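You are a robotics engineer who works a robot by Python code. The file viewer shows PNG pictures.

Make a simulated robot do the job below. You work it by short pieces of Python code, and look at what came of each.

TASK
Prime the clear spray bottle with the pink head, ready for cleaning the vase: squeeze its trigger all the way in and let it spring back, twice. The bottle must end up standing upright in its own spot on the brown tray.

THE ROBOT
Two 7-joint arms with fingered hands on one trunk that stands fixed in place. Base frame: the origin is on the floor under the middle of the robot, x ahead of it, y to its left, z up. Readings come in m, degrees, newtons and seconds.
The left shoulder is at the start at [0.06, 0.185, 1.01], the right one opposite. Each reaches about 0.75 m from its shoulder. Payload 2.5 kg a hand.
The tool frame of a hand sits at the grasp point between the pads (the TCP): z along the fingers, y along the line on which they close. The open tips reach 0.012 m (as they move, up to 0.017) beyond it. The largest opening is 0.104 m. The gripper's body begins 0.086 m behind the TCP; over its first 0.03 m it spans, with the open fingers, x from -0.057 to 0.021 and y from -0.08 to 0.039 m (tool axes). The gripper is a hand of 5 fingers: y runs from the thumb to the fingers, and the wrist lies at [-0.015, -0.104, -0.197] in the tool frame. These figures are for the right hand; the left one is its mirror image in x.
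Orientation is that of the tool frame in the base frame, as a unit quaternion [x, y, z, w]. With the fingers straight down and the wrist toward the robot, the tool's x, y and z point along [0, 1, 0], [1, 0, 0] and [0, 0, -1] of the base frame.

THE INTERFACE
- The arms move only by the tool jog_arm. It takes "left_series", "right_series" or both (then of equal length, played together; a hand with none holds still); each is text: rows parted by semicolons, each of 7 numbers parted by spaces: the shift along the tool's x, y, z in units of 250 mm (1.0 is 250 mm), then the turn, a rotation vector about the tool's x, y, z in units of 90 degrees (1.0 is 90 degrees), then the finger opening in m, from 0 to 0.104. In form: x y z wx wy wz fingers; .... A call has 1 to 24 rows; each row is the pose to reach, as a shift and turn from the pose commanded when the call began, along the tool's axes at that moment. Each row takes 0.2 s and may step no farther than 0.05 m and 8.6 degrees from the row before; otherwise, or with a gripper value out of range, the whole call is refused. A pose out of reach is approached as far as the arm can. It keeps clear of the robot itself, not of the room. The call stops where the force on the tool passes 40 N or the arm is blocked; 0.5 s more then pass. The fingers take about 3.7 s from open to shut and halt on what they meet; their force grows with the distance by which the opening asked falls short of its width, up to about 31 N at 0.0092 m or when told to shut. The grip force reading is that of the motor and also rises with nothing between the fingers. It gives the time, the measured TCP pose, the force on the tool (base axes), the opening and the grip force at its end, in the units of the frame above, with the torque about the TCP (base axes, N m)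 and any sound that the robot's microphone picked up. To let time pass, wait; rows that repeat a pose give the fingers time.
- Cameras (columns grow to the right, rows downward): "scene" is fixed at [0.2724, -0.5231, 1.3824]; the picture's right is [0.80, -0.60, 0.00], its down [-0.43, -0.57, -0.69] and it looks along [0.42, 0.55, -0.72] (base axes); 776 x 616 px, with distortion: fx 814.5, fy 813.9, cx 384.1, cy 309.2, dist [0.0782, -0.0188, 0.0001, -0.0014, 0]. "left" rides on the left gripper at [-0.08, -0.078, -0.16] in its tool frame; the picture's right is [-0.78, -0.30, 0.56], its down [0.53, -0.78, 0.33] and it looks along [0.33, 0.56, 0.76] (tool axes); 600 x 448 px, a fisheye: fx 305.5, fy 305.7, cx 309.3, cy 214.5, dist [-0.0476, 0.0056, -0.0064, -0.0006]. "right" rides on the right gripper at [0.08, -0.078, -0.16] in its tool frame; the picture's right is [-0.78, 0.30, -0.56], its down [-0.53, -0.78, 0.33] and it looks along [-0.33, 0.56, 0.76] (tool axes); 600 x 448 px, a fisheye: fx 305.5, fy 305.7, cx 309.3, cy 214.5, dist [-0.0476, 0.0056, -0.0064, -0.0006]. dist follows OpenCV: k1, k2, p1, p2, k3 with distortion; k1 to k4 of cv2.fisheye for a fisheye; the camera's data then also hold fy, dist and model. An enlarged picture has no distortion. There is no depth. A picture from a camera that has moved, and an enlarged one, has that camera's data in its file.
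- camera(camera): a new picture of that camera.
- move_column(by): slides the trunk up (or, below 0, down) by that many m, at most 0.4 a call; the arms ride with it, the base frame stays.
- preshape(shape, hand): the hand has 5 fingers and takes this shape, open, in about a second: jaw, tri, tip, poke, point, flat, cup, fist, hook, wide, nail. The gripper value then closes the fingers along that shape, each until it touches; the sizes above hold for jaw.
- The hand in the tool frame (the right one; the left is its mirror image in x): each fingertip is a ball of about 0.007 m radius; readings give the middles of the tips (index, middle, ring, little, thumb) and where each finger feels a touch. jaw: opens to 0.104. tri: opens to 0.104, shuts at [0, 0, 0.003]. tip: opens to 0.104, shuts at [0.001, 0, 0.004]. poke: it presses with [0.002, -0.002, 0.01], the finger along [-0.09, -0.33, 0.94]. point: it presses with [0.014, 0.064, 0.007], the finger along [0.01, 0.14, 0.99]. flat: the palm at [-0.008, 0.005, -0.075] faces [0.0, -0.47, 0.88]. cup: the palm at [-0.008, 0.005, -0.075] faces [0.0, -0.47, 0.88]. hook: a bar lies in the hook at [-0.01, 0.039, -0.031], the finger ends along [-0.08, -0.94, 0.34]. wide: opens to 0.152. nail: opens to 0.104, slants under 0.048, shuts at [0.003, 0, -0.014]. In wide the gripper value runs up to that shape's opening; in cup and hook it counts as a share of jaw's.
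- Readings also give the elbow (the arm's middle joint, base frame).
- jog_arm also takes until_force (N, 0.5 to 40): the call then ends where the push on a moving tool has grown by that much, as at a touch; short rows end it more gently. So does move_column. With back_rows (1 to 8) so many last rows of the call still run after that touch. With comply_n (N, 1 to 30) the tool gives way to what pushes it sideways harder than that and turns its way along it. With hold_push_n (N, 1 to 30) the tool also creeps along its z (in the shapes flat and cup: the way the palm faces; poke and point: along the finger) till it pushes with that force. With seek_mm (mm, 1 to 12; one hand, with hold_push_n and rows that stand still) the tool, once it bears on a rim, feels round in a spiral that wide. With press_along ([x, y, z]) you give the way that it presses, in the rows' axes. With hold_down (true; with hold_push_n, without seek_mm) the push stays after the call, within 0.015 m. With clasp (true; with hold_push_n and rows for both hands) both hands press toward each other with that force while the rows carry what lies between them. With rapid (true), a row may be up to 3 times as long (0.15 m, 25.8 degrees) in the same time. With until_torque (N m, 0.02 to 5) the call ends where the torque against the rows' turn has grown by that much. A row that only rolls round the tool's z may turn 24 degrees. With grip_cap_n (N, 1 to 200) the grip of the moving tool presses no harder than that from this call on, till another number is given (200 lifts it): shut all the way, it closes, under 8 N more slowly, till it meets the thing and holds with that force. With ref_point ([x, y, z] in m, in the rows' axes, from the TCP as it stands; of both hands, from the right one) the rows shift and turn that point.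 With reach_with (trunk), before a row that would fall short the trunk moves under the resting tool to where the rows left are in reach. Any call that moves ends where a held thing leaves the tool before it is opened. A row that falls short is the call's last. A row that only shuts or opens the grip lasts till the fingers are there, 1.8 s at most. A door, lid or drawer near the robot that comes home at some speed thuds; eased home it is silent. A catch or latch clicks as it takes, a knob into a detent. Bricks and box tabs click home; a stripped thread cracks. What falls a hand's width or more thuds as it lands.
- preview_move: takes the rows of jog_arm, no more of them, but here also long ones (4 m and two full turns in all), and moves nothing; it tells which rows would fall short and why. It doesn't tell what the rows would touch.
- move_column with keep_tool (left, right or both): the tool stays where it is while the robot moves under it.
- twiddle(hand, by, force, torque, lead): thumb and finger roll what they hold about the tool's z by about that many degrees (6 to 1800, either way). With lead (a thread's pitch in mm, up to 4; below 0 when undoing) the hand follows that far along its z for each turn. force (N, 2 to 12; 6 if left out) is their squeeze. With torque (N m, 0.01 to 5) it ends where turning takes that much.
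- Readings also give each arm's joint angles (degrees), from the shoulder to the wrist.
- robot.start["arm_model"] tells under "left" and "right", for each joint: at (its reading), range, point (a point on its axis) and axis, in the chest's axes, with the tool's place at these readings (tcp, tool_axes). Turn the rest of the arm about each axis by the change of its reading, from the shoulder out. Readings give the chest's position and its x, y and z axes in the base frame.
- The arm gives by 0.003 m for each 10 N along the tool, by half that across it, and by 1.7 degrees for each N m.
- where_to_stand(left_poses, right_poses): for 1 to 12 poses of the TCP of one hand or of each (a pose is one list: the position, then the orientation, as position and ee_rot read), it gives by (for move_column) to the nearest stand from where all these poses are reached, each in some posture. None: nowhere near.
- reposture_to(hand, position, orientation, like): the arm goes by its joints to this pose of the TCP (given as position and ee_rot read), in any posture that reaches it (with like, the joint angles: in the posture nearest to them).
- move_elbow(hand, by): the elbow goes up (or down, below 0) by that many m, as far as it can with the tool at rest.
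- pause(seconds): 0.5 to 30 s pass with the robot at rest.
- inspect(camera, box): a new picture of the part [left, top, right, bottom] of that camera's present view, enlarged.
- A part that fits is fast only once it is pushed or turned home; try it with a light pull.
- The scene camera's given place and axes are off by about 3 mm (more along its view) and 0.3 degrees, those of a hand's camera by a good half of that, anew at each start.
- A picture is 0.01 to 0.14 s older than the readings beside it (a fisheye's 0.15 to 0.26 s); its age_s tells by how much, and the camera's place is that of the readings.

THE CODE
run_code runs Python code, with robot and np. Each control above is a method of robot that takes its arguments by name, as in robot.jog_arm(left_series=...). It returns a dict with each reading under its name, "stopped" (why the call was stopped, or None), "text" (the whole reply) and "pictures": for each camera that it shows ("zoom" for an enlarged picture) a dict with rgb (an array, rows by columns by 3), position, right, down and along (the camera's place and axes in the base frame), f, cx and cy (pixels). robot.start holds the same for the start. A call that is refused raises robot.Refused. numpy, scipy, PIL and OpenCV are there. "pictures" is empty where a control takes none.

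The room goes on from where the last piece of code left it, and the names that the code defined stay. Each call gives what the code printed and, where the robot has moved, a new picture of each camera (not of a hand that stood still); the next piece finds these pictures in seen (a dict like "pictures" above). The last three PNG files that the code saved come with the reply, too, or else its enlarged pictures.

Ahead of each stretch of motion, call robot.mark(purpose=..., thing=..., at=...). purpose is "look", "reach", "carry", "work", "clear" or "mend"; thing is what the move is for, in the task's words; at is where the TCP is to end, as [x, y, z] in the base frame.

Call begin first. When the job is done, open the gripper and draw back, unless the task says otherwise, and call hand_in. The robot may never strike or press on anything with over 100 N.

Request:
begin()

```text
The code runs in /workdir/runs/start0.
clock: 0.0
left_position: [0.5345, -0.0168, 0.8574]
left_ee_rot: [0.707, 0.707, -0.001, -0.001]
left_ft_force: [0.1, 0.0, 0.7]
left_ft_torque: [-0.02, -0.02, 0.01]
left_grip_width: 0.1038
left_grasp_force: 0.1
left_shape: jaw
left_fingertips: [[-0.0058, 0.0576, 0.0026], [0.011, 0.0591, 0.0043], [0.0278, 0.0598, 0.0002], [0.0429, 0.0572, -0.0191], [0.0004, -0.0592, 0.0019]]
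left_joint angles: [100.7, 14.5, -94.7, 85.5, -115.2, 77.4, -105.1]
left_elbow: [0.324, 0.2321, 1.0548]
right_position: [0.3971, -0.35, 0.892]
right_ee_rot: [0.707, 0.707, 0.0, -0.002]
right_ft_force: [0.5, -0.2, -0.4]
right_ft_torque: [0.04, -0.01, -0.01]
right_grip_width: 0.1036
right_grasp_force: 0.0
right_shape: jaw
right_fingertips: [[0.006, 0.0579, 0.0028], [-0.0117, 0.0597, 0.0046], [-0.0278, 0.059, 0.0001], [-0.0438, 0.0565, -0.0186], [0.0008, -0.0592, 0.0021]]
right_joint angles: [35.4, 99.7, -22.2, 119.0, 87.1, -64.5, 27.9]
right_elbow: [0.0525, -0.4526, 1.0491]
trunk travel left (down, up): [-0.565, 0.285]
chest position: [0.0035, -0.0017, 1.0097]
chest axes: [[1.0, -0.0004, -0.0034], [0.0004, 1.0, 0.0019], [0.0034, -0.0019, 1.0]]
at 0 s; pictures: scene, right, left
```

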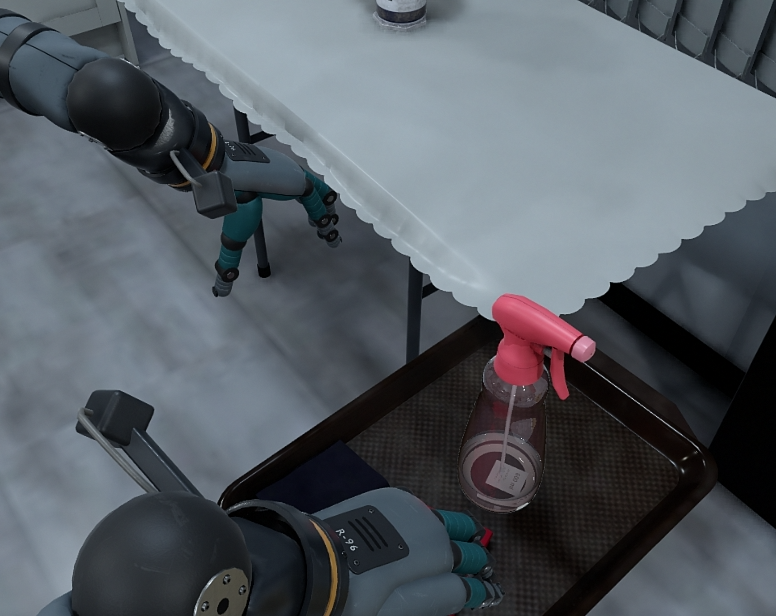

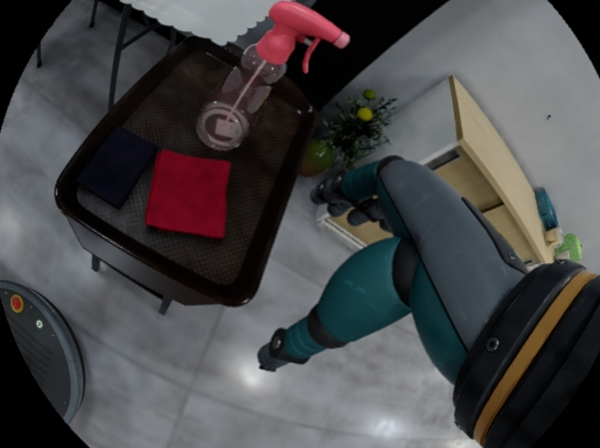

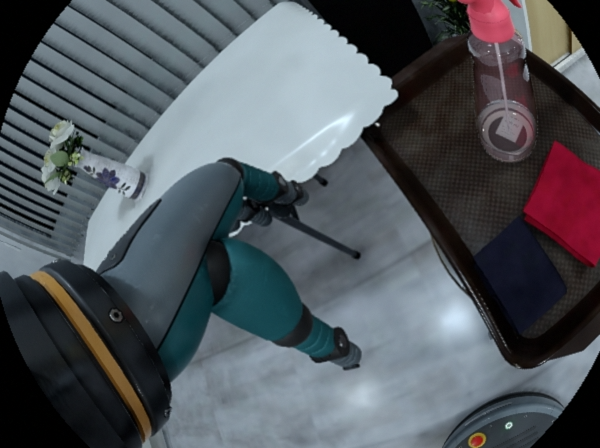

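```python
import json
s=robot.start
print(s.keys())
for k,p in s['pictures'].items():
    print(k,{a:(b if a!='rgb' else b.shape) for a,b in p.items()})
print(s['arm_model'])
z1=robot.inspect(camera='scene',box=[470,280,610,420])
z2=robot.inspect(camera='right',box=[230,0,360,100])
z3=robot.inspect(camera='scene',box=[420,280,640,530])
for z in (z1,z2,z3):
    print({a:(b if a!='rgb' else b.shape) for a,b in z['pictures']['zoom'].items()})
```

```text
dict_keys(['stopped', 'text', 'clock', 'left_position', 'left_ee_rot', 'left_ft_force', 'left_ft_torque', 'left_grip_width', 'left_grasp_force', 'left_shape', 'left_fingertips', 'left_joint angles', 'left_elbow', 'right_position', 'right_ee_rot', 'right_ft_force', 'right_ft_torque', 'right_grip_width', 'right_grasp_force', 'right_shape', 'right_fingertips', 'right_joint angles', 'right_elbow', 'trunk travel left (down, up)', 'chest position', 'chest axes', 'pictures', 'arm_model'])
scene {'position': array([ 0.2724, -0.5231,  1.3824]), 'right': array([ 0.7977, -0.6031,  0.    ]), 'down': array([-0.4343, -0.5745, -0.6938]), 'along': array([ 0.4184,  0.5534, -0.7202]), 'f': 814.5, 'cx': 384.1, 'cy': 309.2, 'fy': 813.9, 'dist': array([ 0.0782, -0.0188,  0.0001, -0.0014,  0.    ]), 'model': 'radial', 'age_s': 0.102, 'rgb': (616, 776, 3)}
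right {'position': array([ 0.3202, -0.2705,  1.0505]), 'right': array([ 0.2964, -0.7778,  0.5543]), 'down': array([-0.7779, -0.5333, -0.3324]), 'along': array([ 0.5541, -0.3327, -0.763 ]), 'f': 305.5, 'cx': 309.3, 'cy': 214.5, 'fy': 305.7, 'dist': array([-0.0476,  0.0056, -0.0064, -0.0006]), 'model': 'fisheye', 'age_s': 0.2, 'rgb': (448, 600, 3)}
left {'position': array([ 0.455 , -0.0982,  1.0183]), 'right': array([-0.2968, -0.7762, -0.5563]), 'down': array([-0.7779,  0.5345, -0.3305]), 'along': array([ 0.5538,  0.3346, -0.7624]), 'f': 305.5, 'cx': 309.3, 'cy': 214.5, 'fy': 305.7, 'dist': array([-0.0476,  0.0056, -0.0064, -0.0006]), 'model': 'fisheye', 'age_s': 0.158, 'rgb': (448, 600, 3)}
{'left': {'at': [100.69, 14.5, -94.66, 85.47, -115.17, 77.42, -105.07], 'range': [[-66.0, 170.0], [-23.0, 147.0], [-147.0, 147.0], [2.0, 144.0], [-164.0, 164.0], [-115.0, 115.0], [-172.0, 172.0]], 'point': [[0.0565, 0.1267, -0.0001], [0.0565, 0.1869, -0.0002], [0.1335, 0.2072, 0.0146], [0.3184, 0.2353, 0.0485], [0.3643, 0.1649, 0.0508], [0.4223, 0.0015, 0.048], [0.4556, 0.0014, 0.0042]], 'axis': [[0.0, -1.0, 0.0019], [-0.1889, 0.0018, 0.982], [-0.9507, -0.2507, -0.1824], [0.1683, 0.0769, -0.9827], [-0.3346, 0.9422, 0.0164], [0.7676, 0.2624, 0.5847], [-0.6064, 0.002, 0.7952]], 'slides': [False, False, False, False, False, False, False], 'tcp': [0.5279, -0.014, -0.1486], 'tool_axes': [[-0.0007, 1.0, -0.0031], [1.0, 0.0007, 0.0057], [0.0057, -0.0031, -1.0]]}, 'right': {'at': [35.43, 99.74, -22.2, 118.96, 87.09, -64.48, 27.85], 'range': [[-66.0, 170.0], [-23.0, 147.0], [-147.0, 147.0], [2.0, 144.0], [-164.0, 164.0], [-115.0, 115.0], [-172.0, 172.0]], 'point': [[0.0565, -0.1229, 0.0004], [0.0565, -0.1831, 0.0005], [0.0485, -0.2629, 0.0118], [0.0493, -0.4504, 0.0429], [0.1301, -0.4339, 0.059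], [0.2854, -0.3608, 0.0832], [0.3188, -0.3609, 0.0395]], 'axis': [[0.0, -1.0, 0.0019], [-0.8128, -0.0011, -0.5826], [-0.0985, -0.9853, 0.1393], [-0.2245, 0.1584, 0.9615], [0.896, 0.4215, 0.1398], [0.3712, -0.8837, 0.285], [0.6059, -0.0021, -0.7955]], 'slides': [False, False, False, False, False, False, False], 'tcp': [0.3909, -0.3463, -0.1135], 'tool_axes': [[0.0005, 1.0, -0.0022], [1.0, -0.0005, 0.0051], [0.0051, -0.0022, -1.0]]}}
{'position': array([ 0.2724, -0.5231,  1.3824]), 'right': array([ 0.7977, -0.6031,  0.    ]), 'down': array([-0.4343, -0.5745, -0.6938]), 'along': array([ 0.4184,  0.5534, -0.7202]), 'f': 3585.3, 'cx': -295.6, 'cy': 128.6, 'age_s': 0.102, 'rgb': (616, 776, 3)}
{'position': array([ 0.3202, -0.2705,  1.0505]), 'right': array([ 0.2964, -0.7778,  0.5543]), 'down': array([-0.7779, -0.5333, -0.3324]), 'along': array([ 0.5541, -0.3327, -0.763 ]), 'f': 1098.8, 'cx': 369.1, 'cy': 1016.7, 'age_s': 0.2, 'rgb': (600, 600, 3)}
{'position': array([ 0.2724, -0.5231,  1.3824]), 'right': array([ 0.7977, -0.6031,  0.    ]), 'down': array([-0.4343, -0.5745, -0.6938]), 'along': array([ 0.4184,  0.5534, -0.7202]), 'f': 2014.1, 'cx': 29.2, 'cy': 72.1, 'age_s': 0.102, 'rgb': (616, 776, 3)}
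at 0 s; pictures: 002_zoom.png, 003_zoom.png, 004_zoom.png
```

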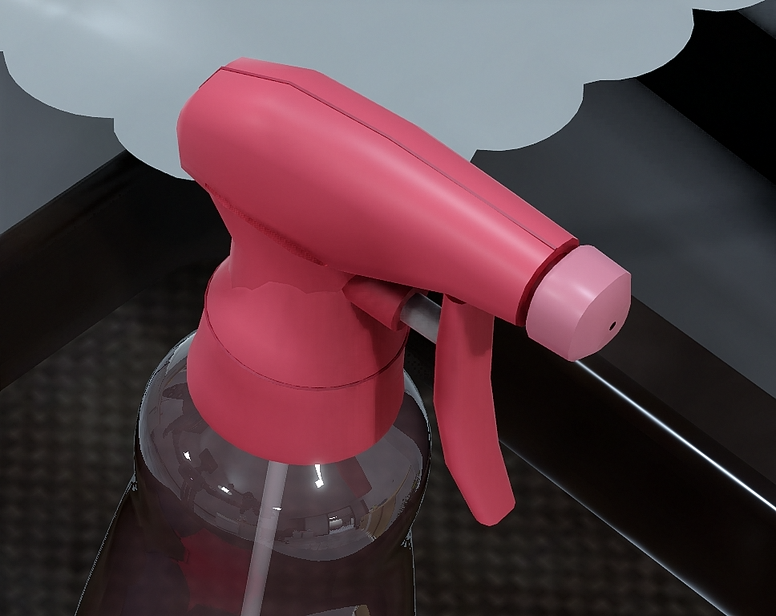

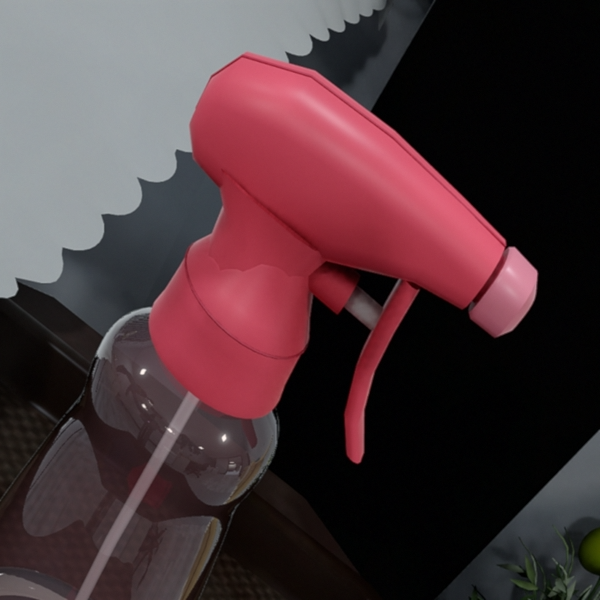

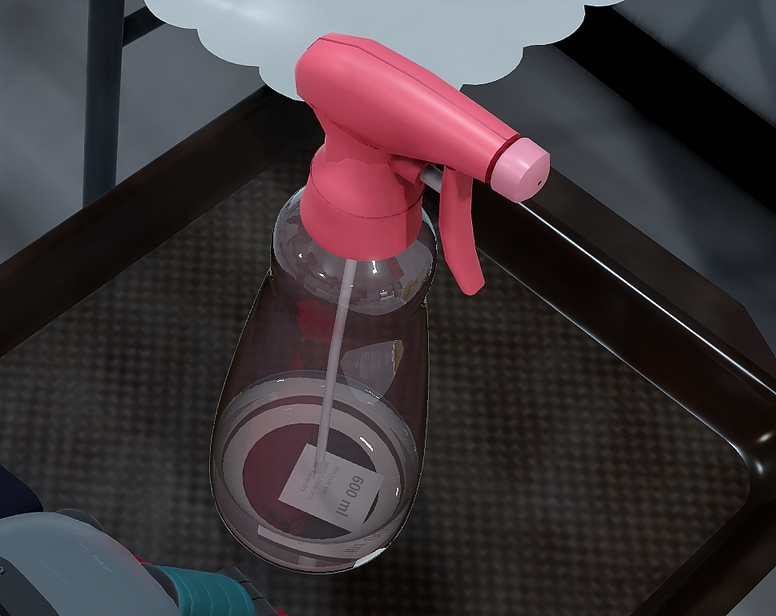

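```python
z4=robot.inspect(camera='left',box=[440,0,560,100])
z5=robot.inspect(camera='left',box=[440,30,570,170])
z6=robot.inspect(camera='right',box=[180,20,320,160])
Z=[None]+[z['pictures']['zoom'] for z in (z1,z2,z3,z4,z5,z6)]
def ray(p,u,v):
    d=p['along']+p['right']*(u-p['cx'])/p['f']+p['down']*(v-p['cy'])/p['f']
    return np.array(p['position']),d/np.linalg.norm(d)
def tri(*obs):
    A=np.zeros((3,3));b=np.zeros(3);R=[]
    for p,u,v in obs:
        o,d=ray(p,u,v);M=np.eye(3)-np.outer(d,d);A+=M;b+=M@o;R.append((o,M))
    x=np.linalg.solve(A,b)
    return x.round(4),[round(float(np.linalg.norm(M@(x-o))),4) for o,M in R]
def proj(p,x):
    d=np.array(x)-p['position'];z=d@p['along']
    return np.stack([p['cx']+p['f']*(d@p['right'])/z,p['cy']+p['f']*(d@p['down'])/z],-1)
print('trig tip',tri((Z[1],492,523),(Z[2],357,463)))
print('seam rear top',tri((Z[1],223,68),(Z[2],245,54)))
print('seam top',tri((Z[1],290,84),(Z[2],311,76)))
print('seam front',tri((Z[1],557,250),(Z[2],504,247)))
print('piston',tri((Z[1],410,312),(Z[2],353,300)))
print(Z[4]['f'],Z[4]['cx'],Z[4]['cy'])
```

```text
trig tip (array([ 0.6337, -0.2873,  0.8525]), [0.0023, 0.0023])
seam rear top (array([ 0.6279, -0.2119,  0.9152]), [0.0022, 0.0022])
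seam top (array([ 0.6299, -0.2264,  0.9215]), [0.0022, 0.0022])
seam front (array([ 0.6373, -0.2841,  0.923 ]), [0.0021, 0.0021])
piston (array([ 0.6318, -0.261 ,  0.8889]), [0.0024, 0.0024])
349.9 -150.4 750.0
at 0 s; pictures: 005_zoom.png, 006_zoom.png, 007_zoom.png
```

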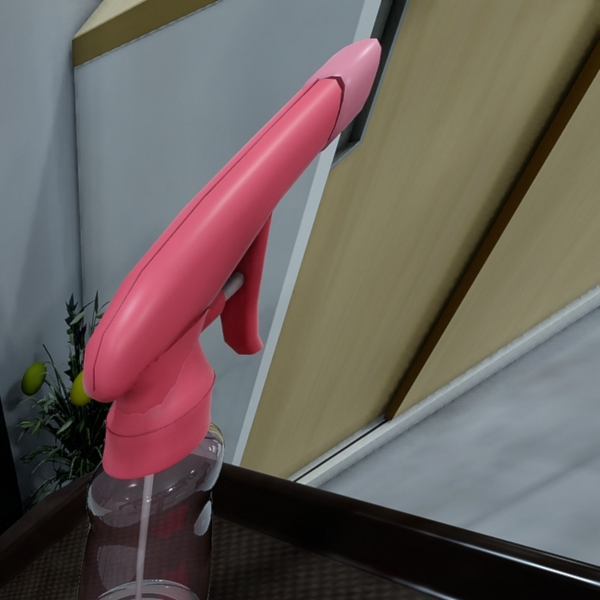

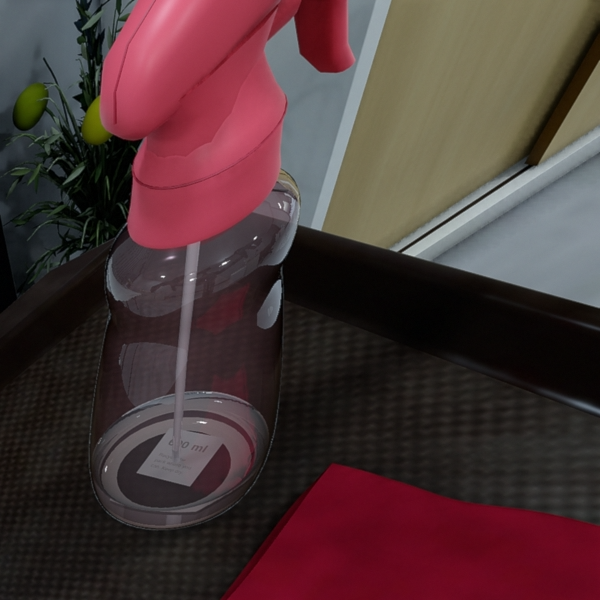

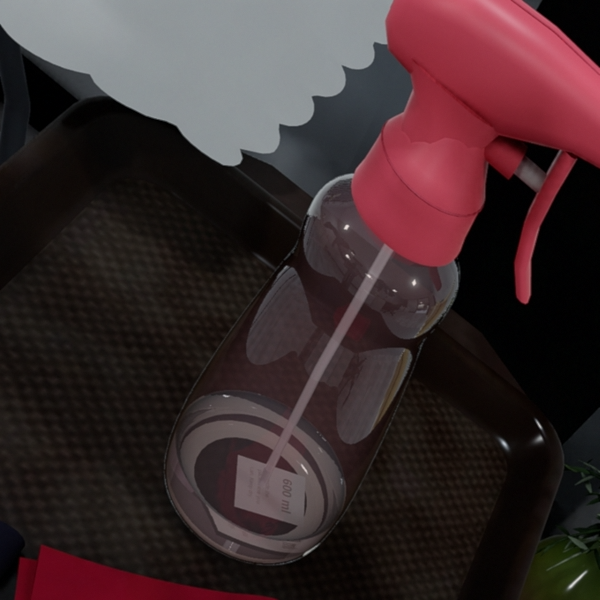

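```python
print('trig tip',tri((Z[1],492,523),(Z[2],357,463),(Z[4],250,353)), tri((Z[2],357,463),(Z[4],250,353)),tri((Z[1],492,523),(Z[4],250,353)))
print('seam front',tri((Z[1],557,250),(Z[2],504,247),(Z[4],319,79)),tri((Z[2],504,247),(Z[4],319,79)))
print('tube bottom',tri((Z[3],320,470),(Z[5],178,458),(Z[6],268,478)))
# label corners
L3=[(305,443),(384,476),(358,535),(279,500)]
L6=[(238,455),(305,476),(304,527),(234,508)]
L5=[(160,426),(225,441),(191,487),(136,472)]
for i in range(4):
    print(i,tri((Z[3],*L3[i]),(Z[6],*L6[i])),[tri((Z[3],*L3[i]),(Z[6],*L6[i]),(Z[5],*L5[j])) for j in range(4)])
```

```text
trig tip (array([ 0.6339, -0.2872,  0.8519]), [0.0024, 0.0022, 0.0005]) (array([ 0.6354, -0.2891,  0.8496]), [0.0002, 0.0002]) (array([ 0.6337, -0.286 ,  0.8531]), [0.0012, 0.0012])
seam front (array([ 0.6345, -0.285 ,  0.9242]), [0.0031, 0.0017, 0.0015]) (array([ 0.6332, -0.2856,  0.9234]), [0.0003, 0.0003])
tube bottom (array([ 0.6272, -0.2427,  0.6973]), [0.0029, 0.0024, 0.0014])
0 (array([ 0.6378, -0.2254,  0.6872]), [0.0019, 0.0019]) [(array([ 0.6264, -0.2341,  0.7139]), [0.0014, 0.0115, 0.012]), (array([ 0.605 , -0.2402,  0.7316]), [0.0106, 0.0104, 0.0063]), (array([ 0.6141, -0.2322,  0.7094]), [0.0125, 0.0033, 0.0139]), (array([ 0.6368, -0.2259,  0.6884]), [0.002, 0.0017, 0.0004])]
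1 (array([ 0.6534, -0.2554,  0.6861]), [0.0015, 0.0015]) [(array([ 0.6554, -0.2549,  0.6846]), [0.0013, 0.0022, 0.0016]), (array([ 0.6294, -0.2607,  0.707 ]), [0.0127, 0.0042, 0.0145]), (array([ 0.638 , -0.2526,  0.6852]), [0.0155, 0.0114, 0.0266]), (array([ 0.6653, -0.2467,  0.6594]), [0.0042, 0.0118, 0.0134])]
2 (array([ 0.6263, -0.2686,  0.6859]), [0.0016, 0.0016]) [(array([ 0.6492, -0.2629,  0.6664]), [0.011, 0.0091, 0.0166]), (array([ 0.6253, -0.2686,  0.6861]), [0.0022, 0.0011, 0.0015]), (array([ 0.6355, -0.2606,  0.6602]), [0.005, 0.012, 0.0147]), (array([ 0.661 , -0.2548,  0.6366]), [0.0096, 0.015, 0.0096])]
3 (array([ 0.6124, -0.238 ,  0.6846]), [0.0021, 0.0021]) [(array([ 0.6193, -0.2407,  0.698 ]), [0.0104, 0.0154, 0.0257]), (array([ 0.5998, -0.2468,  0.7132]), [0.0013, 0.0111, 0.0102]), (array([ 0.6103, -0.2387,  0.6871]), [0.0027, 0.0017, 0.001]), (array([ 0.6313, -0.2325,  0.6681]), [0.0091, 0.0081, 0.0143])]
at 0 s; pictures: none, as the robot has not moved
```

```python
import cv2
from scipy.optimize import least_squares
from PIL import Image, ImageDraw
# collar seam circle points
seam={1:[(206,305),(213,333),(235,360),(270,380),(310,388),(350,385),(385,369),(403,348)],
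      2:[(186,258),(190,285),(207,315),(235,342),(265,356),(290,356),(305,348)],
      5:[(134,176),(146,186),(175,187),(205,179),(240,161),(270,135),(286,108)]}
low={1:[(188,375),(200,413),(230,445),(270,461),(310,465),(355,455),(388,432),(403,400)],
     2:[(149,322),(156,350),(180,382),(210,406),(245,418),(268,414)],
     5:[(128,228),(137,243),(160,248),(200,240),(240,221),(270,195),(279,175)]}
def circ_res(q,pts):
    r=[]
    for k,L in pts.items():
        for u,v in L:
            o,d=ray(Z[k],u,v);t=(q[2]-o[2])/d[2];x=o+t*d
            r.append(np.hypot(x[0]-q[0],x[1]-q[1])-q[3])
    return r
for nm,pts in (('seam',seam),('low',low)):
    for ks in ((1,2,5),(2,5),(1,2),(1,5)):
        f=least_squares(circ_res,[.63,-.243,.87,.02],args=({k:pts[k] for k in ks},));print(nm,ks,f.x.round(4),np.std(f.fun).round(4))
# seam line in left view vs right
sl=[(95,390),(93,370),(100,345),(130,295),(170,240),(230,167),(280,115),(319,79)]
sr=[(212,76),(245,54),(311,76),(393,133),(450,190),(504,247)]
ss=[(202,86),(223,68),(290,84),(390,141),(480,195),(557,250)]
def onplane(p,u,v,c,yaw):
    a=np.array([np.sin(yaw),-np.cos(yaw),0]);n=np.array([np.cos(yaw),np.sin(yaw),0])
    o,d=ray(p,u,v);t=((np.r_[c,0]-o)@n)/(d@n);x=o+t*d
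    return (x-np.r_[c,0])@a,x[2]
import matplotlib;matplotlib.use('Agg')
```

```text
seam (1, 2, 5) [ 0.6283 -0.2394  0.8689  0.0177] 0.002
seam (2, 5) [ 0.6278 -0.2406  0.8689  0.0184] 0.0005
seam (1, 2) [ 0.632  -0.2378  0.8664  0.018 ] 0.002
seam (1, 5) [ 0.6282 -0.2384  0.8708  0.018 ] 0.0017
low (1, 2, 5) [ 0.6282 -0.2394  0.8497  0.0197] 0.0018
low (2, 5) [ 0.6276 -0.2406  0.8496  0.0204] 0.0002
low (1, 2) [ 0.6319 -0.2378  0.8467  0.0198] 0.0017
low (1, 5) [ 0.628  -0.2387  0.8517  0.0201] 0.0016
Traceback (most recent call last):
  File "code4", line 30, in <module>
    import matplotlib;matplotlib.use('Agg')
    ^^^^^^^^^^^^^^^^^
ModuleNotFoundError: No module named 'matplotlib'
at 0 s; pictures: none, as the robot has not moved
```

```python
C=np.array([0.6277,-0.2406])
def rect(p,c,yaw,s0=-0.05,s1=0.08,z0=0.81,z1=0.94,k=6000):
    a=np.array([np.sin(yaw),-np.cos(yaw),0])
    S,H=np.meshgrid(np.arange(s0,s1,1/k),np.arange(z1,z0,-1/k))
    X=np.r_[c,0]+S[...,None]*a+H[...,None]*np.array([0,0,1])
    uv=proj(p,X).astype(np.float32)
    im=cv2.remap(np.ascontiguousarray(p['rgb']),uv[...,0],uv[...,1],cv2.INTER_LINEAR)
    for s_ in np.arange(s0,s1,0.01):
        x=int(round((s_-s0)*k));cv2.line(im,(x,0),(x,im.shape[0]),(0,200,0),1);cv2.putText(im,'%d'%round(s_*1000),(x+2,12),0,0.4,(255,255,0))
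    for h in np.arange(z0,z1,0.01):
        y=int(round((z1-h)*k));cv2.line(im,(0,y),(im.shape[1],y),(0,200,0),1);cv2.putText(im,'%d'%round(h*1000),(2,y-2),0,0.4,(255,255,0))
    return im
for yw in (4,6,7,8,10):
    print(yw)
    for k,L in ((4,sl),(2,sr),(1,ss)):
        print('  ',k,[tuple((np.array(onplane(Z[k],u,v,C,np.radians(yw)))*1000).round().astype(int).tolist()) for u,v in L])
Image.fromarray(rect(Z[2],C,np.radians(7.5))).save('r2.png')
Image.fromarray(rect(Z[1],C,np.radians(7.5))).save('r1.png')
Image.fromarray(rect(Z[4],C,np.radians(7.5))).save('r4.png')
```

```text
4
   4 [(-29, 897), (-30, 905), (-27, 911), (-15, 918), (-2, 922), (17, 925), (31, 926), (42, 925)]
   2 [(-31, 906), (-27, 915), (-12, 921), (9, 925), (27, 925), (45, 924)]
   1 [(-32, 912), (-28, 920), (-13, 927), (10, 931), (30, 933), (47, 933)]
6
   4 [(-30, 898), (-31, 906), (-28, 912), (-16, 918), (-2, 922), (18, 925), (33, 925), (44, 924)]
   2 [(-31, 906), (-27, 915), (-12, 921), (9, 925), (27, 924), (45, 923)]
   1 [(-32, 913), (-28, 921), (-13, 928), (10, 930), (29, 932), (46, 931)]
7
   4 [(-31, 898), (-31, 906), (-28, 912), (-16, 918), (-2, 922), (18, 925), (33, 925), (45, 924)]
   2 [(-31, 907), (-27, 915), (-12, 921), (9, 925), (27, 924), (45, 923)]
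   1 [(-31, 914), (-27, 922), (-13, 928), (10, 930), (29, 931), (45, 930)]
8
   4 [(-31, 899), (-32, 907), (-29, 913), (-16, 918), (-2, 922), (18, 925), (34, 924), (46, 923)]
   2 [(-31, 907), (-27, 915), (-12, 922), (9, 925), (27, 924), (45, 923)]
   1 [(-31, 915), (-27, 922), (-12, 928), (9, 930), (29, 931), (45, 929)]
10
   4 [(-32, 900), (-33, 908), (-30, 913), (-17, 919), (-2, 922), (19, 924), (36, 924), (49, 922)]
   2 [(-31, 907), (-27, 916), (-12, 922), (9, 924), (27, 924), (46, 922)]
   1 [(-30, 916), (-26, 923), (-12, 929), (9, 929), (28, 929), (44, 927)]
at 0 s; pictures: r2.png, r1.png, r4.png
```

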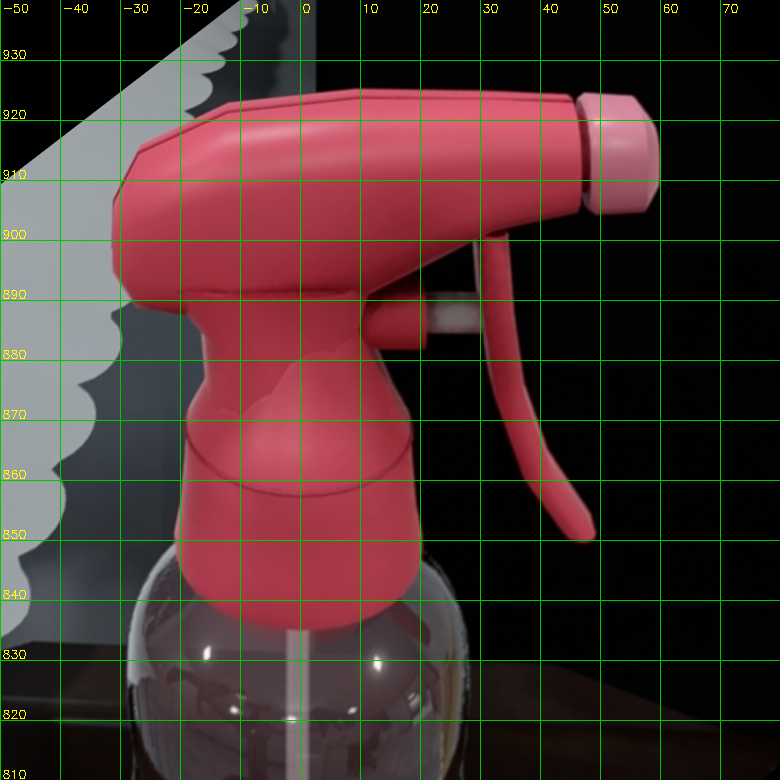

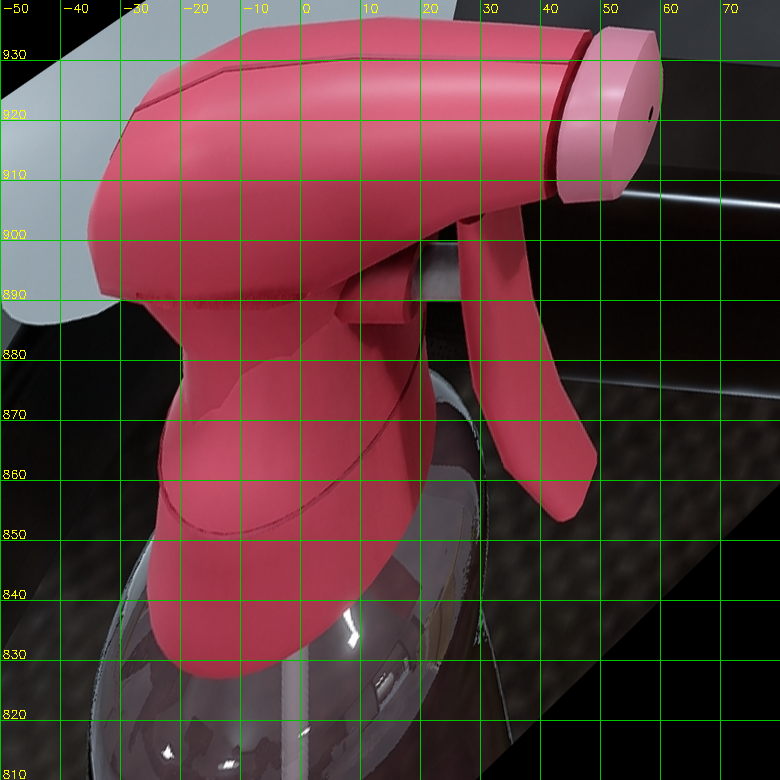

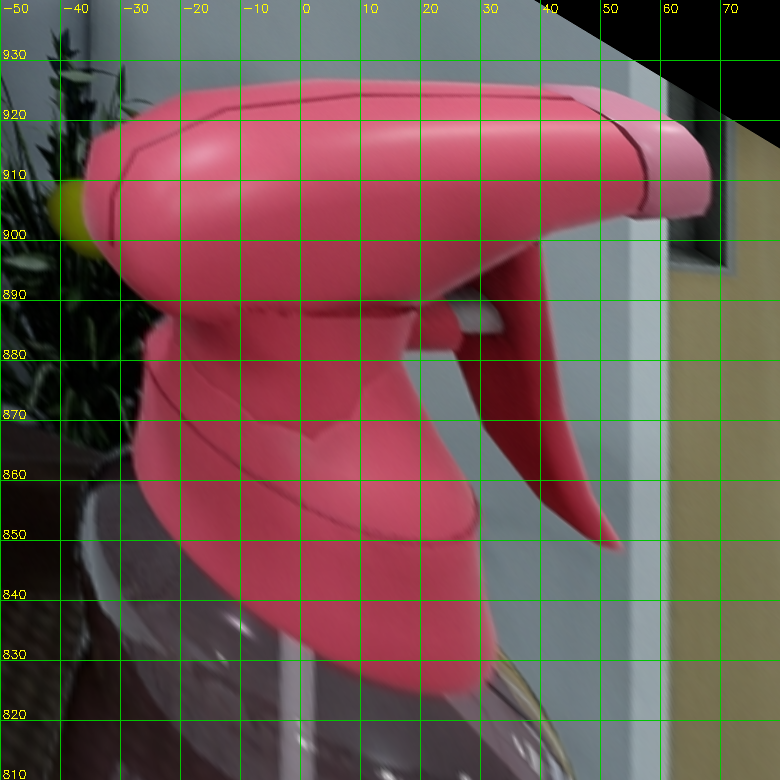

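```python
from scipy.spatial.transform import Rotation as Rot, Slerp
yaw=np.radians(7.0)
A=np.array([np.sin(yaw),-np.cos(yaw),0]);N=np.array([np.cos(yaw),np.sin(yaw),0]);U=np.array([0,0,1.])
def B(s_,n_,z_): return np.r_[C,0]+s_*A+n_*N+z_*U
def toB(x): d=np.array(x)-np.r_[C,0];return np.stack([d@A,d@N,d@U],-1)
roll=np.radians(6)
ty=A*np.cos(roll)+U*np.sin(roll);tz=N;tx=np.cross(ty,tz)
Rg=Rot.from_matrix(np.c_[tx,ty,tz])
def rows(p0,R0,poses):
    out=[]
    for p,R,g in poses:
        d=R0.inv().apply(np.array(p)-p0)/0.25;w=(R0.inv()*R).as_rotvec()/(np.pi/2)
        out.append(' '.join('%.5f'%v for v in (*d,*w,g)))
    return '; '.join(out)
p0=np.array(s['right_position']);R0=Rot.from_quat(s['right_ee_rot'])
print('turn',np.degrees((R0.inv()*Rg).magnitude()))
pre=B(0.0145,-0.065,0.866)
n=22
sl_=Slerp([0,1],Rot.concatenate([R0,Rg]))
# trapezoid speed
v=np.minimum(np.minimum(np.arange(1,n+1),np.arange(n,0,-1)),4).astype(float);T=np.cumsum(v)/v.sum();T[-1]=1
c1=pre-0.07*N
path=[((1-t)**2*p0+2*t*(1-t)*c1+t*t*pre,sl_(t),0.104 if t<0.6 else 0.085) for t in T]
for p,R,g in path[::3]:
    box=np.array([[x,y,z] for x in(-.058,.024) for y in(-.068,.074) for z in(-.129,.017)])
    W=p+R.apply(box)
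    print(p.round(3),'min r',np.hypot(*(W[:,:2]-C).T).min().round(3),'min z',W[:,2].min().round(3),'cam',(p+R.apply([.08,-.078,-.16])).round(3),'wrist',(p+R.apply([-.015,-.104,-.197])).round(3))
ser=rows(p0,R0,path)
print(robot.preview_move(right_series=rows(p0,R0,path+[(B(0.0145,-0.009,0.866),Rg,0.085),(B(0.0,-0.009,0.866),Rg,0.085)]))['text'])
```

```text
turn 112.79900649248297
[ 0.4   -0.348  0.891] min r 0.175 min z 0.872 cam [ 0.321 -0.27   1.052] wrist [ 0.293 -0.365  1.087]
[ 0.422 -0.331  0.886] min r 0.147 min z 0.85 cam [ 0.33  -0.264  1.044] wrist [ 0.287 -0.359  1.061]
[ 0.452 -0.31   0.879] min r 0.119 min z 0.824 cam [ 0.34  -0.257  1.03 ] wrist [ 0.282 -0.343  1.02 ]
[ 0.479 -0.294  0.874] min r 0.102 min z 0.804 cam [ 0.35  -0.247  1.012] wrist [ 0.282 -0.319  0.975]
[ 0.506 -0.281  0.87 ] min r 0.093 min z 0.793 cam [ 0.359 -0.236  0.991] wrist [ 0.291 -0.287  0.93 ]
[ 0.53  -0.271  0.867] min r 0.092 min z 0.79 cam [ 0.371 -0.222  0.969] wrist [ 0.309 -0.249  0.888]
[ 0.554 -0.265  0.866] min r 0.083 min z 0.795 cam [ 0.386 -0.206  0.947] wrist [ 0.339 -0.207  0.854]
[ 0.565 -0.263  0.866] min r 0.067 min z 0.801 cam [ 0.396 -0.197  0.937] wrist [ 0.357 -0.186  0.84 ]
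every row is in reach
right fingertips at the last pose, as now bent (base frame): [[0.627, -0.297, 0.879], [0.629, -0.3, 0.862], [0.625, -0.302, 0.845], [0.606, -0.304, 0.83], [0.612, -0.182, 0.861]]
at 0 s; pictures: scene
```

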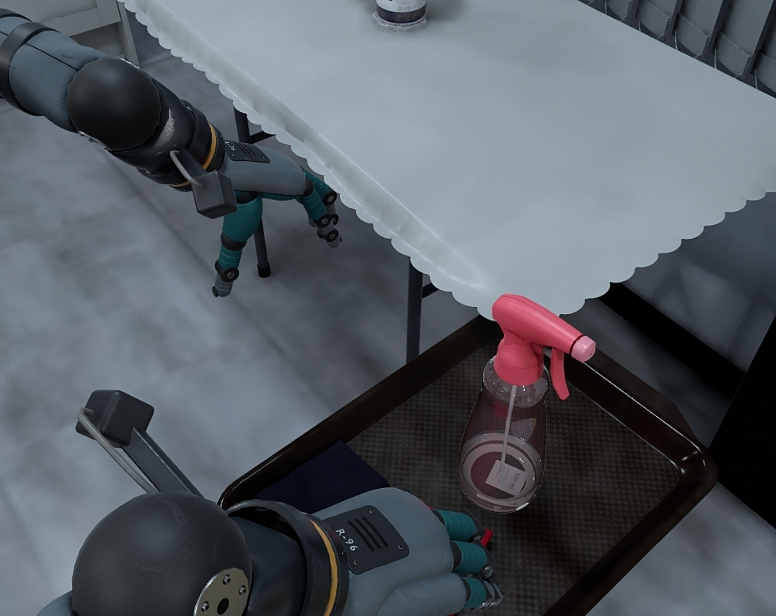

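```python
robot.mark(purpose='reach',thing='trigger of the clear spray bottle with the pink head',at=pre.round(4).tolist())
r=robot.jog_arm(right_series=ser)
cur=(pre,Rg)
def rep(r):
    p=np.array(r['right_position']);R=Rot.from_quat(r['right_ee_rot'])
    print(r['text'])
    print('TCP B',(toB(p)*1000).round(1),'rot err',np.degrees((Rg.inv()*R).as_rotvec()).round(2))
    print((toB(p+R.apply(np.array(r['right_fingertips'])))*1000).round(1))
rep(r)
```

```text
clock: 5.5
left_position: [0.5345, -0.0167, 0.8576]
left_ee_rot: [0.707, 0.707, -0.001, -0.001]
left_ft_force: [-0.5, 0.0, 0.4]
left_ft_torque: [0.02, 0.01, -0.01]
left_grip_width: 0.1038
left_grasp_force: 0.0
left_shape: jaw
left_fingertips: [[-0.0058, 0.0576, 0.0026], [0.011, 0.0591, 0.0043], [0.0278, 0.0598, 0.0002], [0.0429, 0.0572, -0.0191], [0.0004, -0.0592, 0.0019]]
left_joint angles: [100.8, 14.3, -94.6, 85.4, -115.1, 77.6, -105.1]
left_elbow: [0.3262, 0.233, 1.0551]
right_position: [0.5638, -0.2618, 0.8666]
right_ee_rot: [0.702, 0.08, 0.707, -0.005]
right_ft_force: [-0.3, -0.4, 0.2]
right_ft_torque: [-0.02, 0.02, 0.02]
right_grip_width: 0.0846
right_grasp_force: 0.0
right_shape: jaw
right_fingertips: [[0.0067, 0.0491, 0.0041], [-0.0109, 0.0488, 0.0045], [-0.027, 0.0497, -0.0005], [-0.0431, 0.0501, -0.0165], [0.0003, -0.0515, 0.0026]]
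right_joint angles: [23.9, 40.9, -41.9, 109.3, -45.7, -73.9, 168.1]
right_elbow: [0.1598, -0.3518, 0.8217]
right joints allow a turn about the tool's z of: [160.0, -180.0]
trunk travel left (down, up): [-0.565, 0.285]
chest position: [0.0039, -0.0003, 1.01]
chest axes: [[1.0, 0.0, -0.004], [0.0, 1.0, 0.0011], [0.004, -0.0011, 1.0]]
TCP B [ 13.3 -66.  866.6] rot err [-0.1   0.03 -0.1 ]
[[ 61.4 -62.  878.5]
 [ 62.9 -61.6 860.9]
 [ 65.5 -66.6 845. ]
 [ 67.6 -82.6 829.1]
 [-38.  -63.3 861.4]]
at 5 s; pictures: scene, right
```

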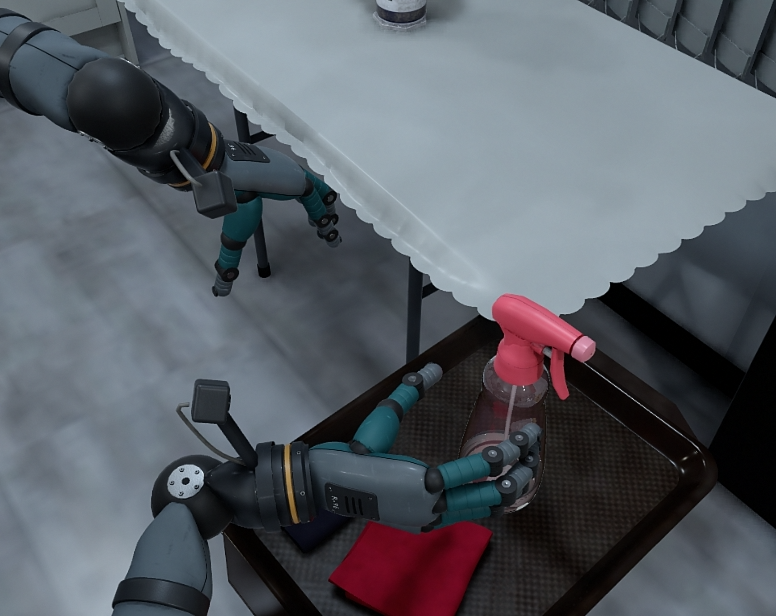

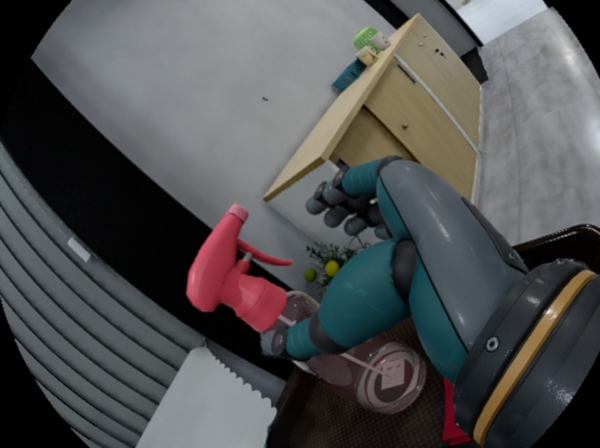

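```python
za=robot.inspect(camera='right',box=[175,180,355,360])['pictures']['zoom']
zb=robot.inspect(camera='scene',box=[390,280,620,500])['pictures']['zoom']
def tipsW(r):
    return np.array(r['right_position'])+Rot.from_quat(r['right_ee_rot']).apply(np.array(r['right_fingertips']))
def over(p,r,name):
    im=np.ascontiguousarray(p['rgb']).copy()
    for t in tipsW(r):
        u=proj(p,t);rad=p['f']*0.007/((t-p['position'])@p['along'])
        cv2.circle(im,tuple(u.round().astype(int).tolist()),int(rad),(255,255,0),1)
    for z_,rr in((0.8689,0.0184),(0.8496,0.0204)):
        P=np.array([B(rr*np.cos(a),rr*np.sin(a),z_) for a in np.linspace(0,2*np.pi,60)])
        cv2.polylines(im,[proj(p,P).round().astype(np.int32)],True,(0,255,0),1)
    Image.fromarray(im).save(name)
over(za,r,'a.png');over(zb,r,'b.png')
Image.fromarray(rect(za,C,yaw)).save('c.png')
```

```text
at 5 s; pictures: a.png, b.png, c.png
```

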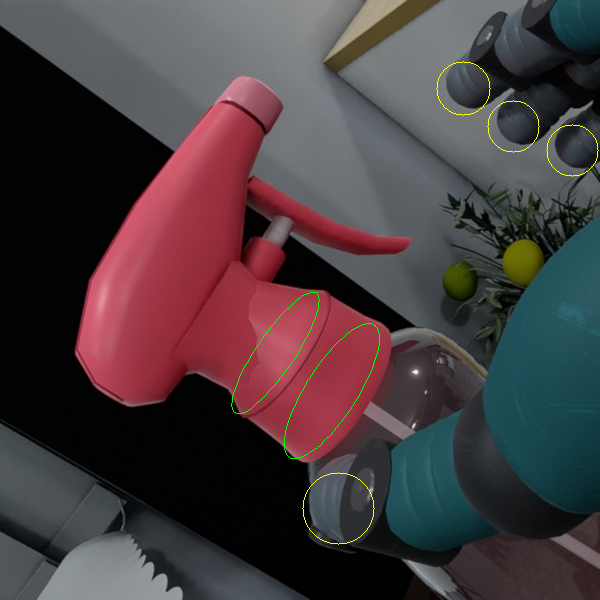

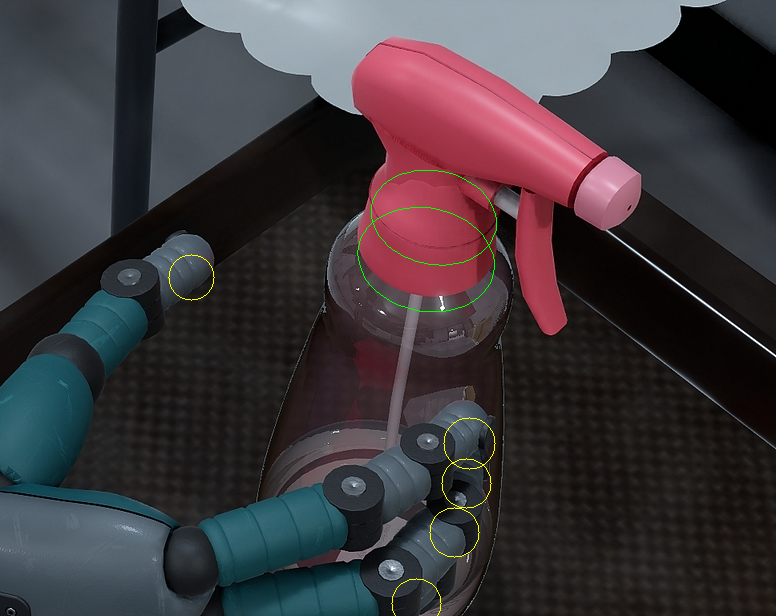

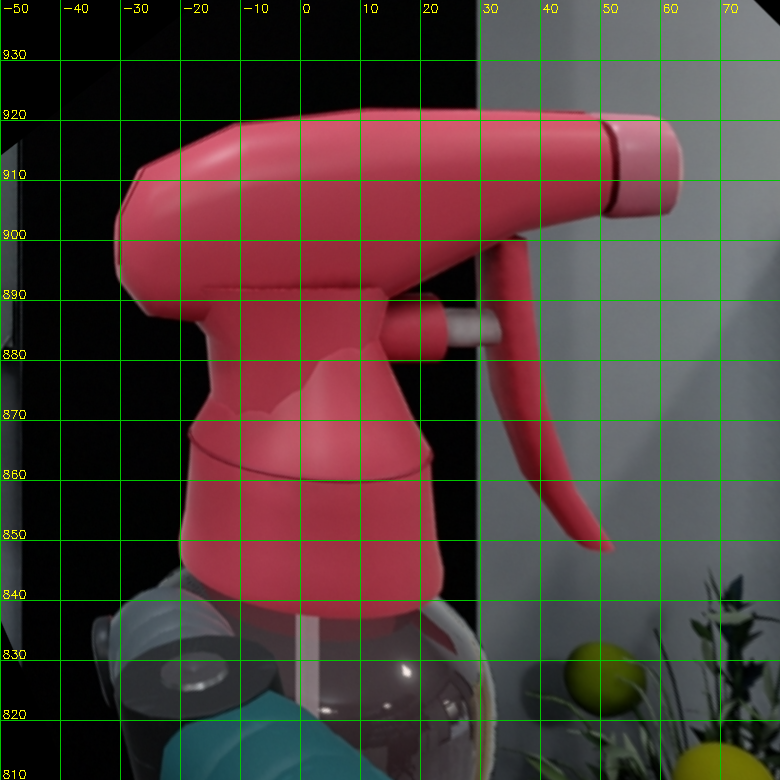

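```python
zc=robot.inspect(camera='right',box=[225,225,325,335])['pictures']['zoom']
zd=robot.inspect(camera='right',box=[295,165,385,245])['pictures']['zoom']
ze=robot.inspect(camera='scene',box=[395,350,560,490])['pictures']['zoom']
over(zc,r,'a.png');over(zd,r,'b.png');over(ze,r,'c.png')
for p in (zd,ze): print(proj(p,tipsW(r)).round(1),p['f'])
print(za['position'], np.array(r['right_position'])+Rot.from_quat(r['right_ee_rot']).apply([.08,-.078,-.16]))
print(Z[2]['position'], p0+R0.apply([.08,-.078,-.16]))
```

```text
[[ 107.6  324.3]
 [ 224.   411. ]
 [ 357.6  464.9]
 [ 557.7  494.7]
 [-176.1 1283.1]] 1975.9
[[634.8 387.2]
 [630.1 450.3]
 [611.8 527.8]
 [551.8 639.8]
 [197.9 126.3]] 3593.6
[ 0.3938 -0.1971  0.9369] [ 0.39456547 -0.19561559  0.93775685]
[ 0.3202 -0.2705  1.0505] [ 0.31955325 -0.27045325  1.05244568]
at 5 s; pictures: a.png, b.png, c.png
```

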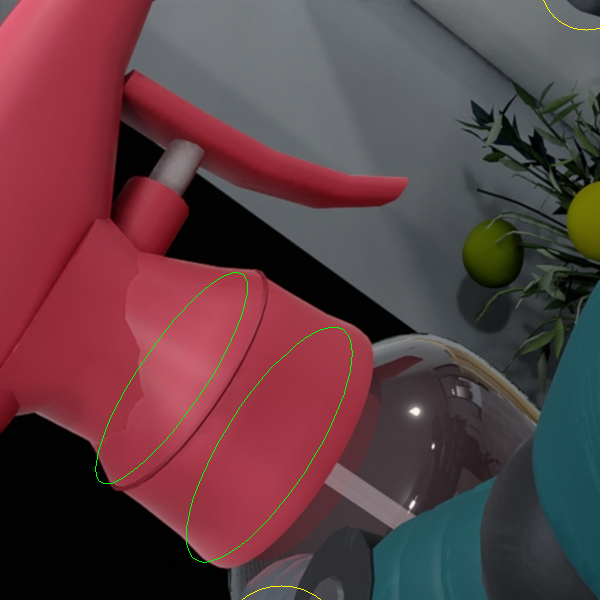

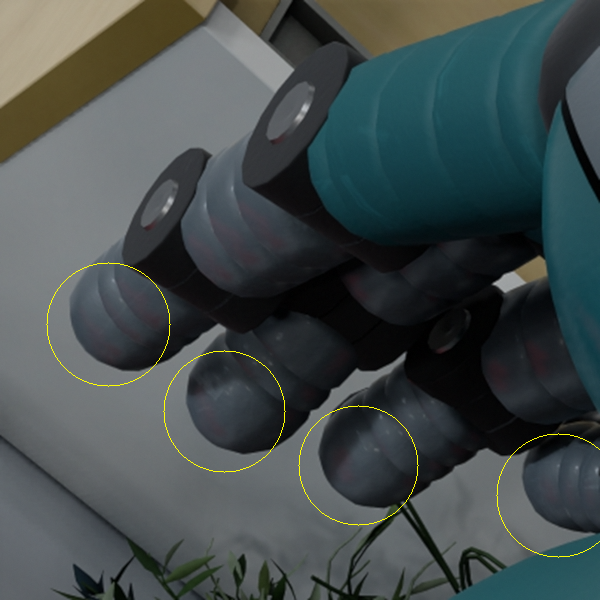

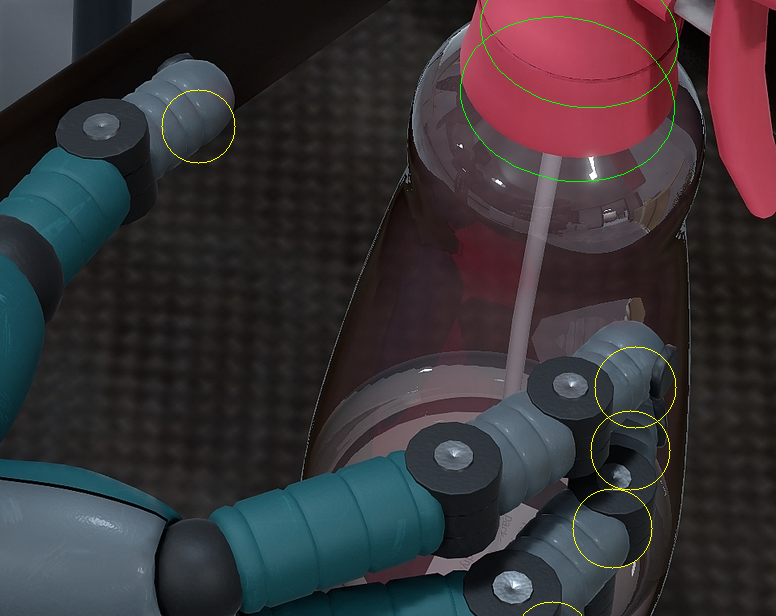

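```python
def shifted(p,dx,dy):
    q=dict(p);q['position']=p['position']-dx*p['right']-dy*p['down'];return q
tw=tipsW(r)
ds=(tw[0]-ze['position'])@ze['along'];dr=(tw[1]-zd['position'])@zd['along']
offS=np.array([-5.5,-29])*ds/ze['f'];offR=np.array([13,-10])*dr/zd['f'];print(offS,offR)
Z+= [shifted(Z[1],*offS),shifted(zc,*offR),shifted(Z[2],*offR),shifted(za,*offR)]  #7,8,9,10
seam[7]=seam[1];low[7]=low[1];seam[9]=seam[2];low[9]=low[2]
seam[8]=[(262,275),(267,295),(256,335),(232,385),(200,430),(165,468),(130,489)]
low[8]=[(372,350),(372,385),(358,430),(330,480),(295,525),(260,557),(230,568)]
for nm,pts in (('seam',seam),('low',low)):
    for ks in ((7,8),(7,8,9),(8,),(7,8,9,5)):
        f=least_squares(circ_res,[.63,-.243,.87,.02],args=({k:pts[k] for k in ks},));print(nm,ks,(toB(f.x[:3])*1000).round(1),f.x[3].round(4),np.std(f.fun).round(4))
for nm,obs in (('near tip corner',((Z[7],493,525),(Z[8],407,180))),('near tip corner3',((Z[7],493,525),(Z[8],407,180),(Z[9],359,463))),('rear top',((Z[7],223,68),(Z[10],77,354))),('top2',((Z[7],290,84),(Z[10],92,279)))):
    x,e=tri(*obs);print(nm,(toB(x)*1000).round(1),e)
# trigger's far tip corner at the same height
x,e=tri((Z[7],493,525),(Z[8],407,180))
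for uv in ((493,525),(513,510),(515,500),(480,522)):
    o,d=ray(Z[7],*uv);print(uv,(toB(o+d*(x[2]-o[2])/d[2])*1000).round(1))
```

```text
[-0.00092964 -0.00490174] [ 0.00148519 -0.00114246]
seam (7, 8) [-2.000e-01  3.100e+00  8.654e+02] 0.0187 0.0005
seam (7, 8, 9) [-5.000e-01  2.800e+00  8.655e+02] 0.0187 0.0006
seam (8,) [ -73.1 -225.6  937.3] 0.0 0.0
seam (7, 8, 9, 5) [4.000e-01 1.700e+00 8.658e+02] 0.018 0.0013
low (7, 8) [-2.000e-01  3.100e+00  8.449e+02] 0.0202 0.0004
low (7, 8, 9) [-4.000e-01  3.200e+00  8.449e+02] 0.0203 0.0004
low (8,) [ -73.1 -225.6  937.3] 0.0 0.0
low (7, 8, 9, 5) [5.000e-01 1.900e+00 8.455e+02] 0.0198 0.0013
near tip corner [ 4.920e+01 -5.000e-01  8.497e+02] [0.0004, 0.0004]
near tip corner3 [ 4.900e+01 -5.000e-01  8.495e+02] [0.0004, 0.0005, 0.0005]
rear top [-27.8   3.8 911.4] [0.0001, 0.0001]
top2 [-11.9   2.4 919.5] [0.0003, 0.0003]
(493, 525) [ 4.900e+01 -1.000e-01  8.497e+02]
(513, 510) [ 49.4   5.4 849.7]
(515, 500) [ 48.2   7.5 849.7]
(480, 522) [ 46.9  -1.3 849.7]
at 5 s; pictures: none, as the robot has not moved
```

```python
np.set_printoptions(suppress=True)
C=C+0.003*N[:2]-0.0003*A[:2]
pc=np.array(r['right_position'])   # take the measured pose as the commanded one from here on
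def go(poses,**k):
    global pc
    rr=robot.jog_arm(right_series=rows(pc,Rg,[(p,Rg,g) for p,g in poses]),**k)
    pc=np.array(poses[-1][0]) if not rr['stopped'] else np.array(rr['right_position'])
    return rr
def rep(r):
    print('\n'.join(l for l in r['text'].split('\n') if not l.startswith(('left','chest','trunk'))))
    print('stopped',r['stopped'],'TCP B',(toB(r['right_position'])*1000).round(1))
    print((toB(tipsW(r))*1000).round(1))
tgt=pc+0.0657*N-0.001*U
fr=[.06,.18,.34,.52,.69,.84,.95,1]
gs=[.085,.085,.085,.085,.085,.080,.075,.070]
robot.mark(purpose='reach',thing='trigger of the clear spray bottle with the pink head',at=tgt.round(4).tolist())
r=go([(pc+(tgt-pc)*f,g) for f,g in zip(fr,gs)])
rep(r)
def look(r):
    a=robot.inspect(camera='right',box=[215,160,405,360])['pictures']['zoom']
    b=robot.inspect(camera='scene',box=[470,280,610,420])['pictures']['zoom']
    c=robot.inspect(camera='left',box=[440,0,560,100])['pictures']['zoom']
    return a,b,c
L0=look(r)
```

```text
clock: 7.5
right_position: [0.6286, -0.2538, 0.8668]
right_ee_rot: [0.703, 0.081, 0.707, -0.004]
right_ft_force: [-1.4, 0.1, -0.2]
right_ft_torque: [0.03, -0.02, -0.03]
right_grip_width: 0.0653
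right_grasp_force: 0.0
right_shape: jaw
right_fingertips: [[0.0065, 0.0378, 0.0037], [-0.0113, 0.0416, 0.0034], [-0.0264, 0.0431, -0.0007], [-0.0424, 0.0437, -0.013], [-0.0006, -0.0347, 0.0041]]
right_joint angles: [27.9, 24.8, -30.8, 91.7, -51.5, -59.2, 161.6]
right_elbow: [0.1931, -0.2878, 0.7978]
right joints allow a turn about the tool's z of: [230.0, -230.0]
stopped None TCP B [ 13.5  -3.7 866.8]
[[ 50.4  -0.1 877.4]
 [ 56.1  -0.4 860.1]
 [ 59.2  -4.5 845.2]
 [ 61.5 -16.8 829.4]
 [-20.9   0.4 862.4]]
at 8 s; pictures: scene, right, 018_zoom.png, 019_zoom.png, 020_zoom.png
```

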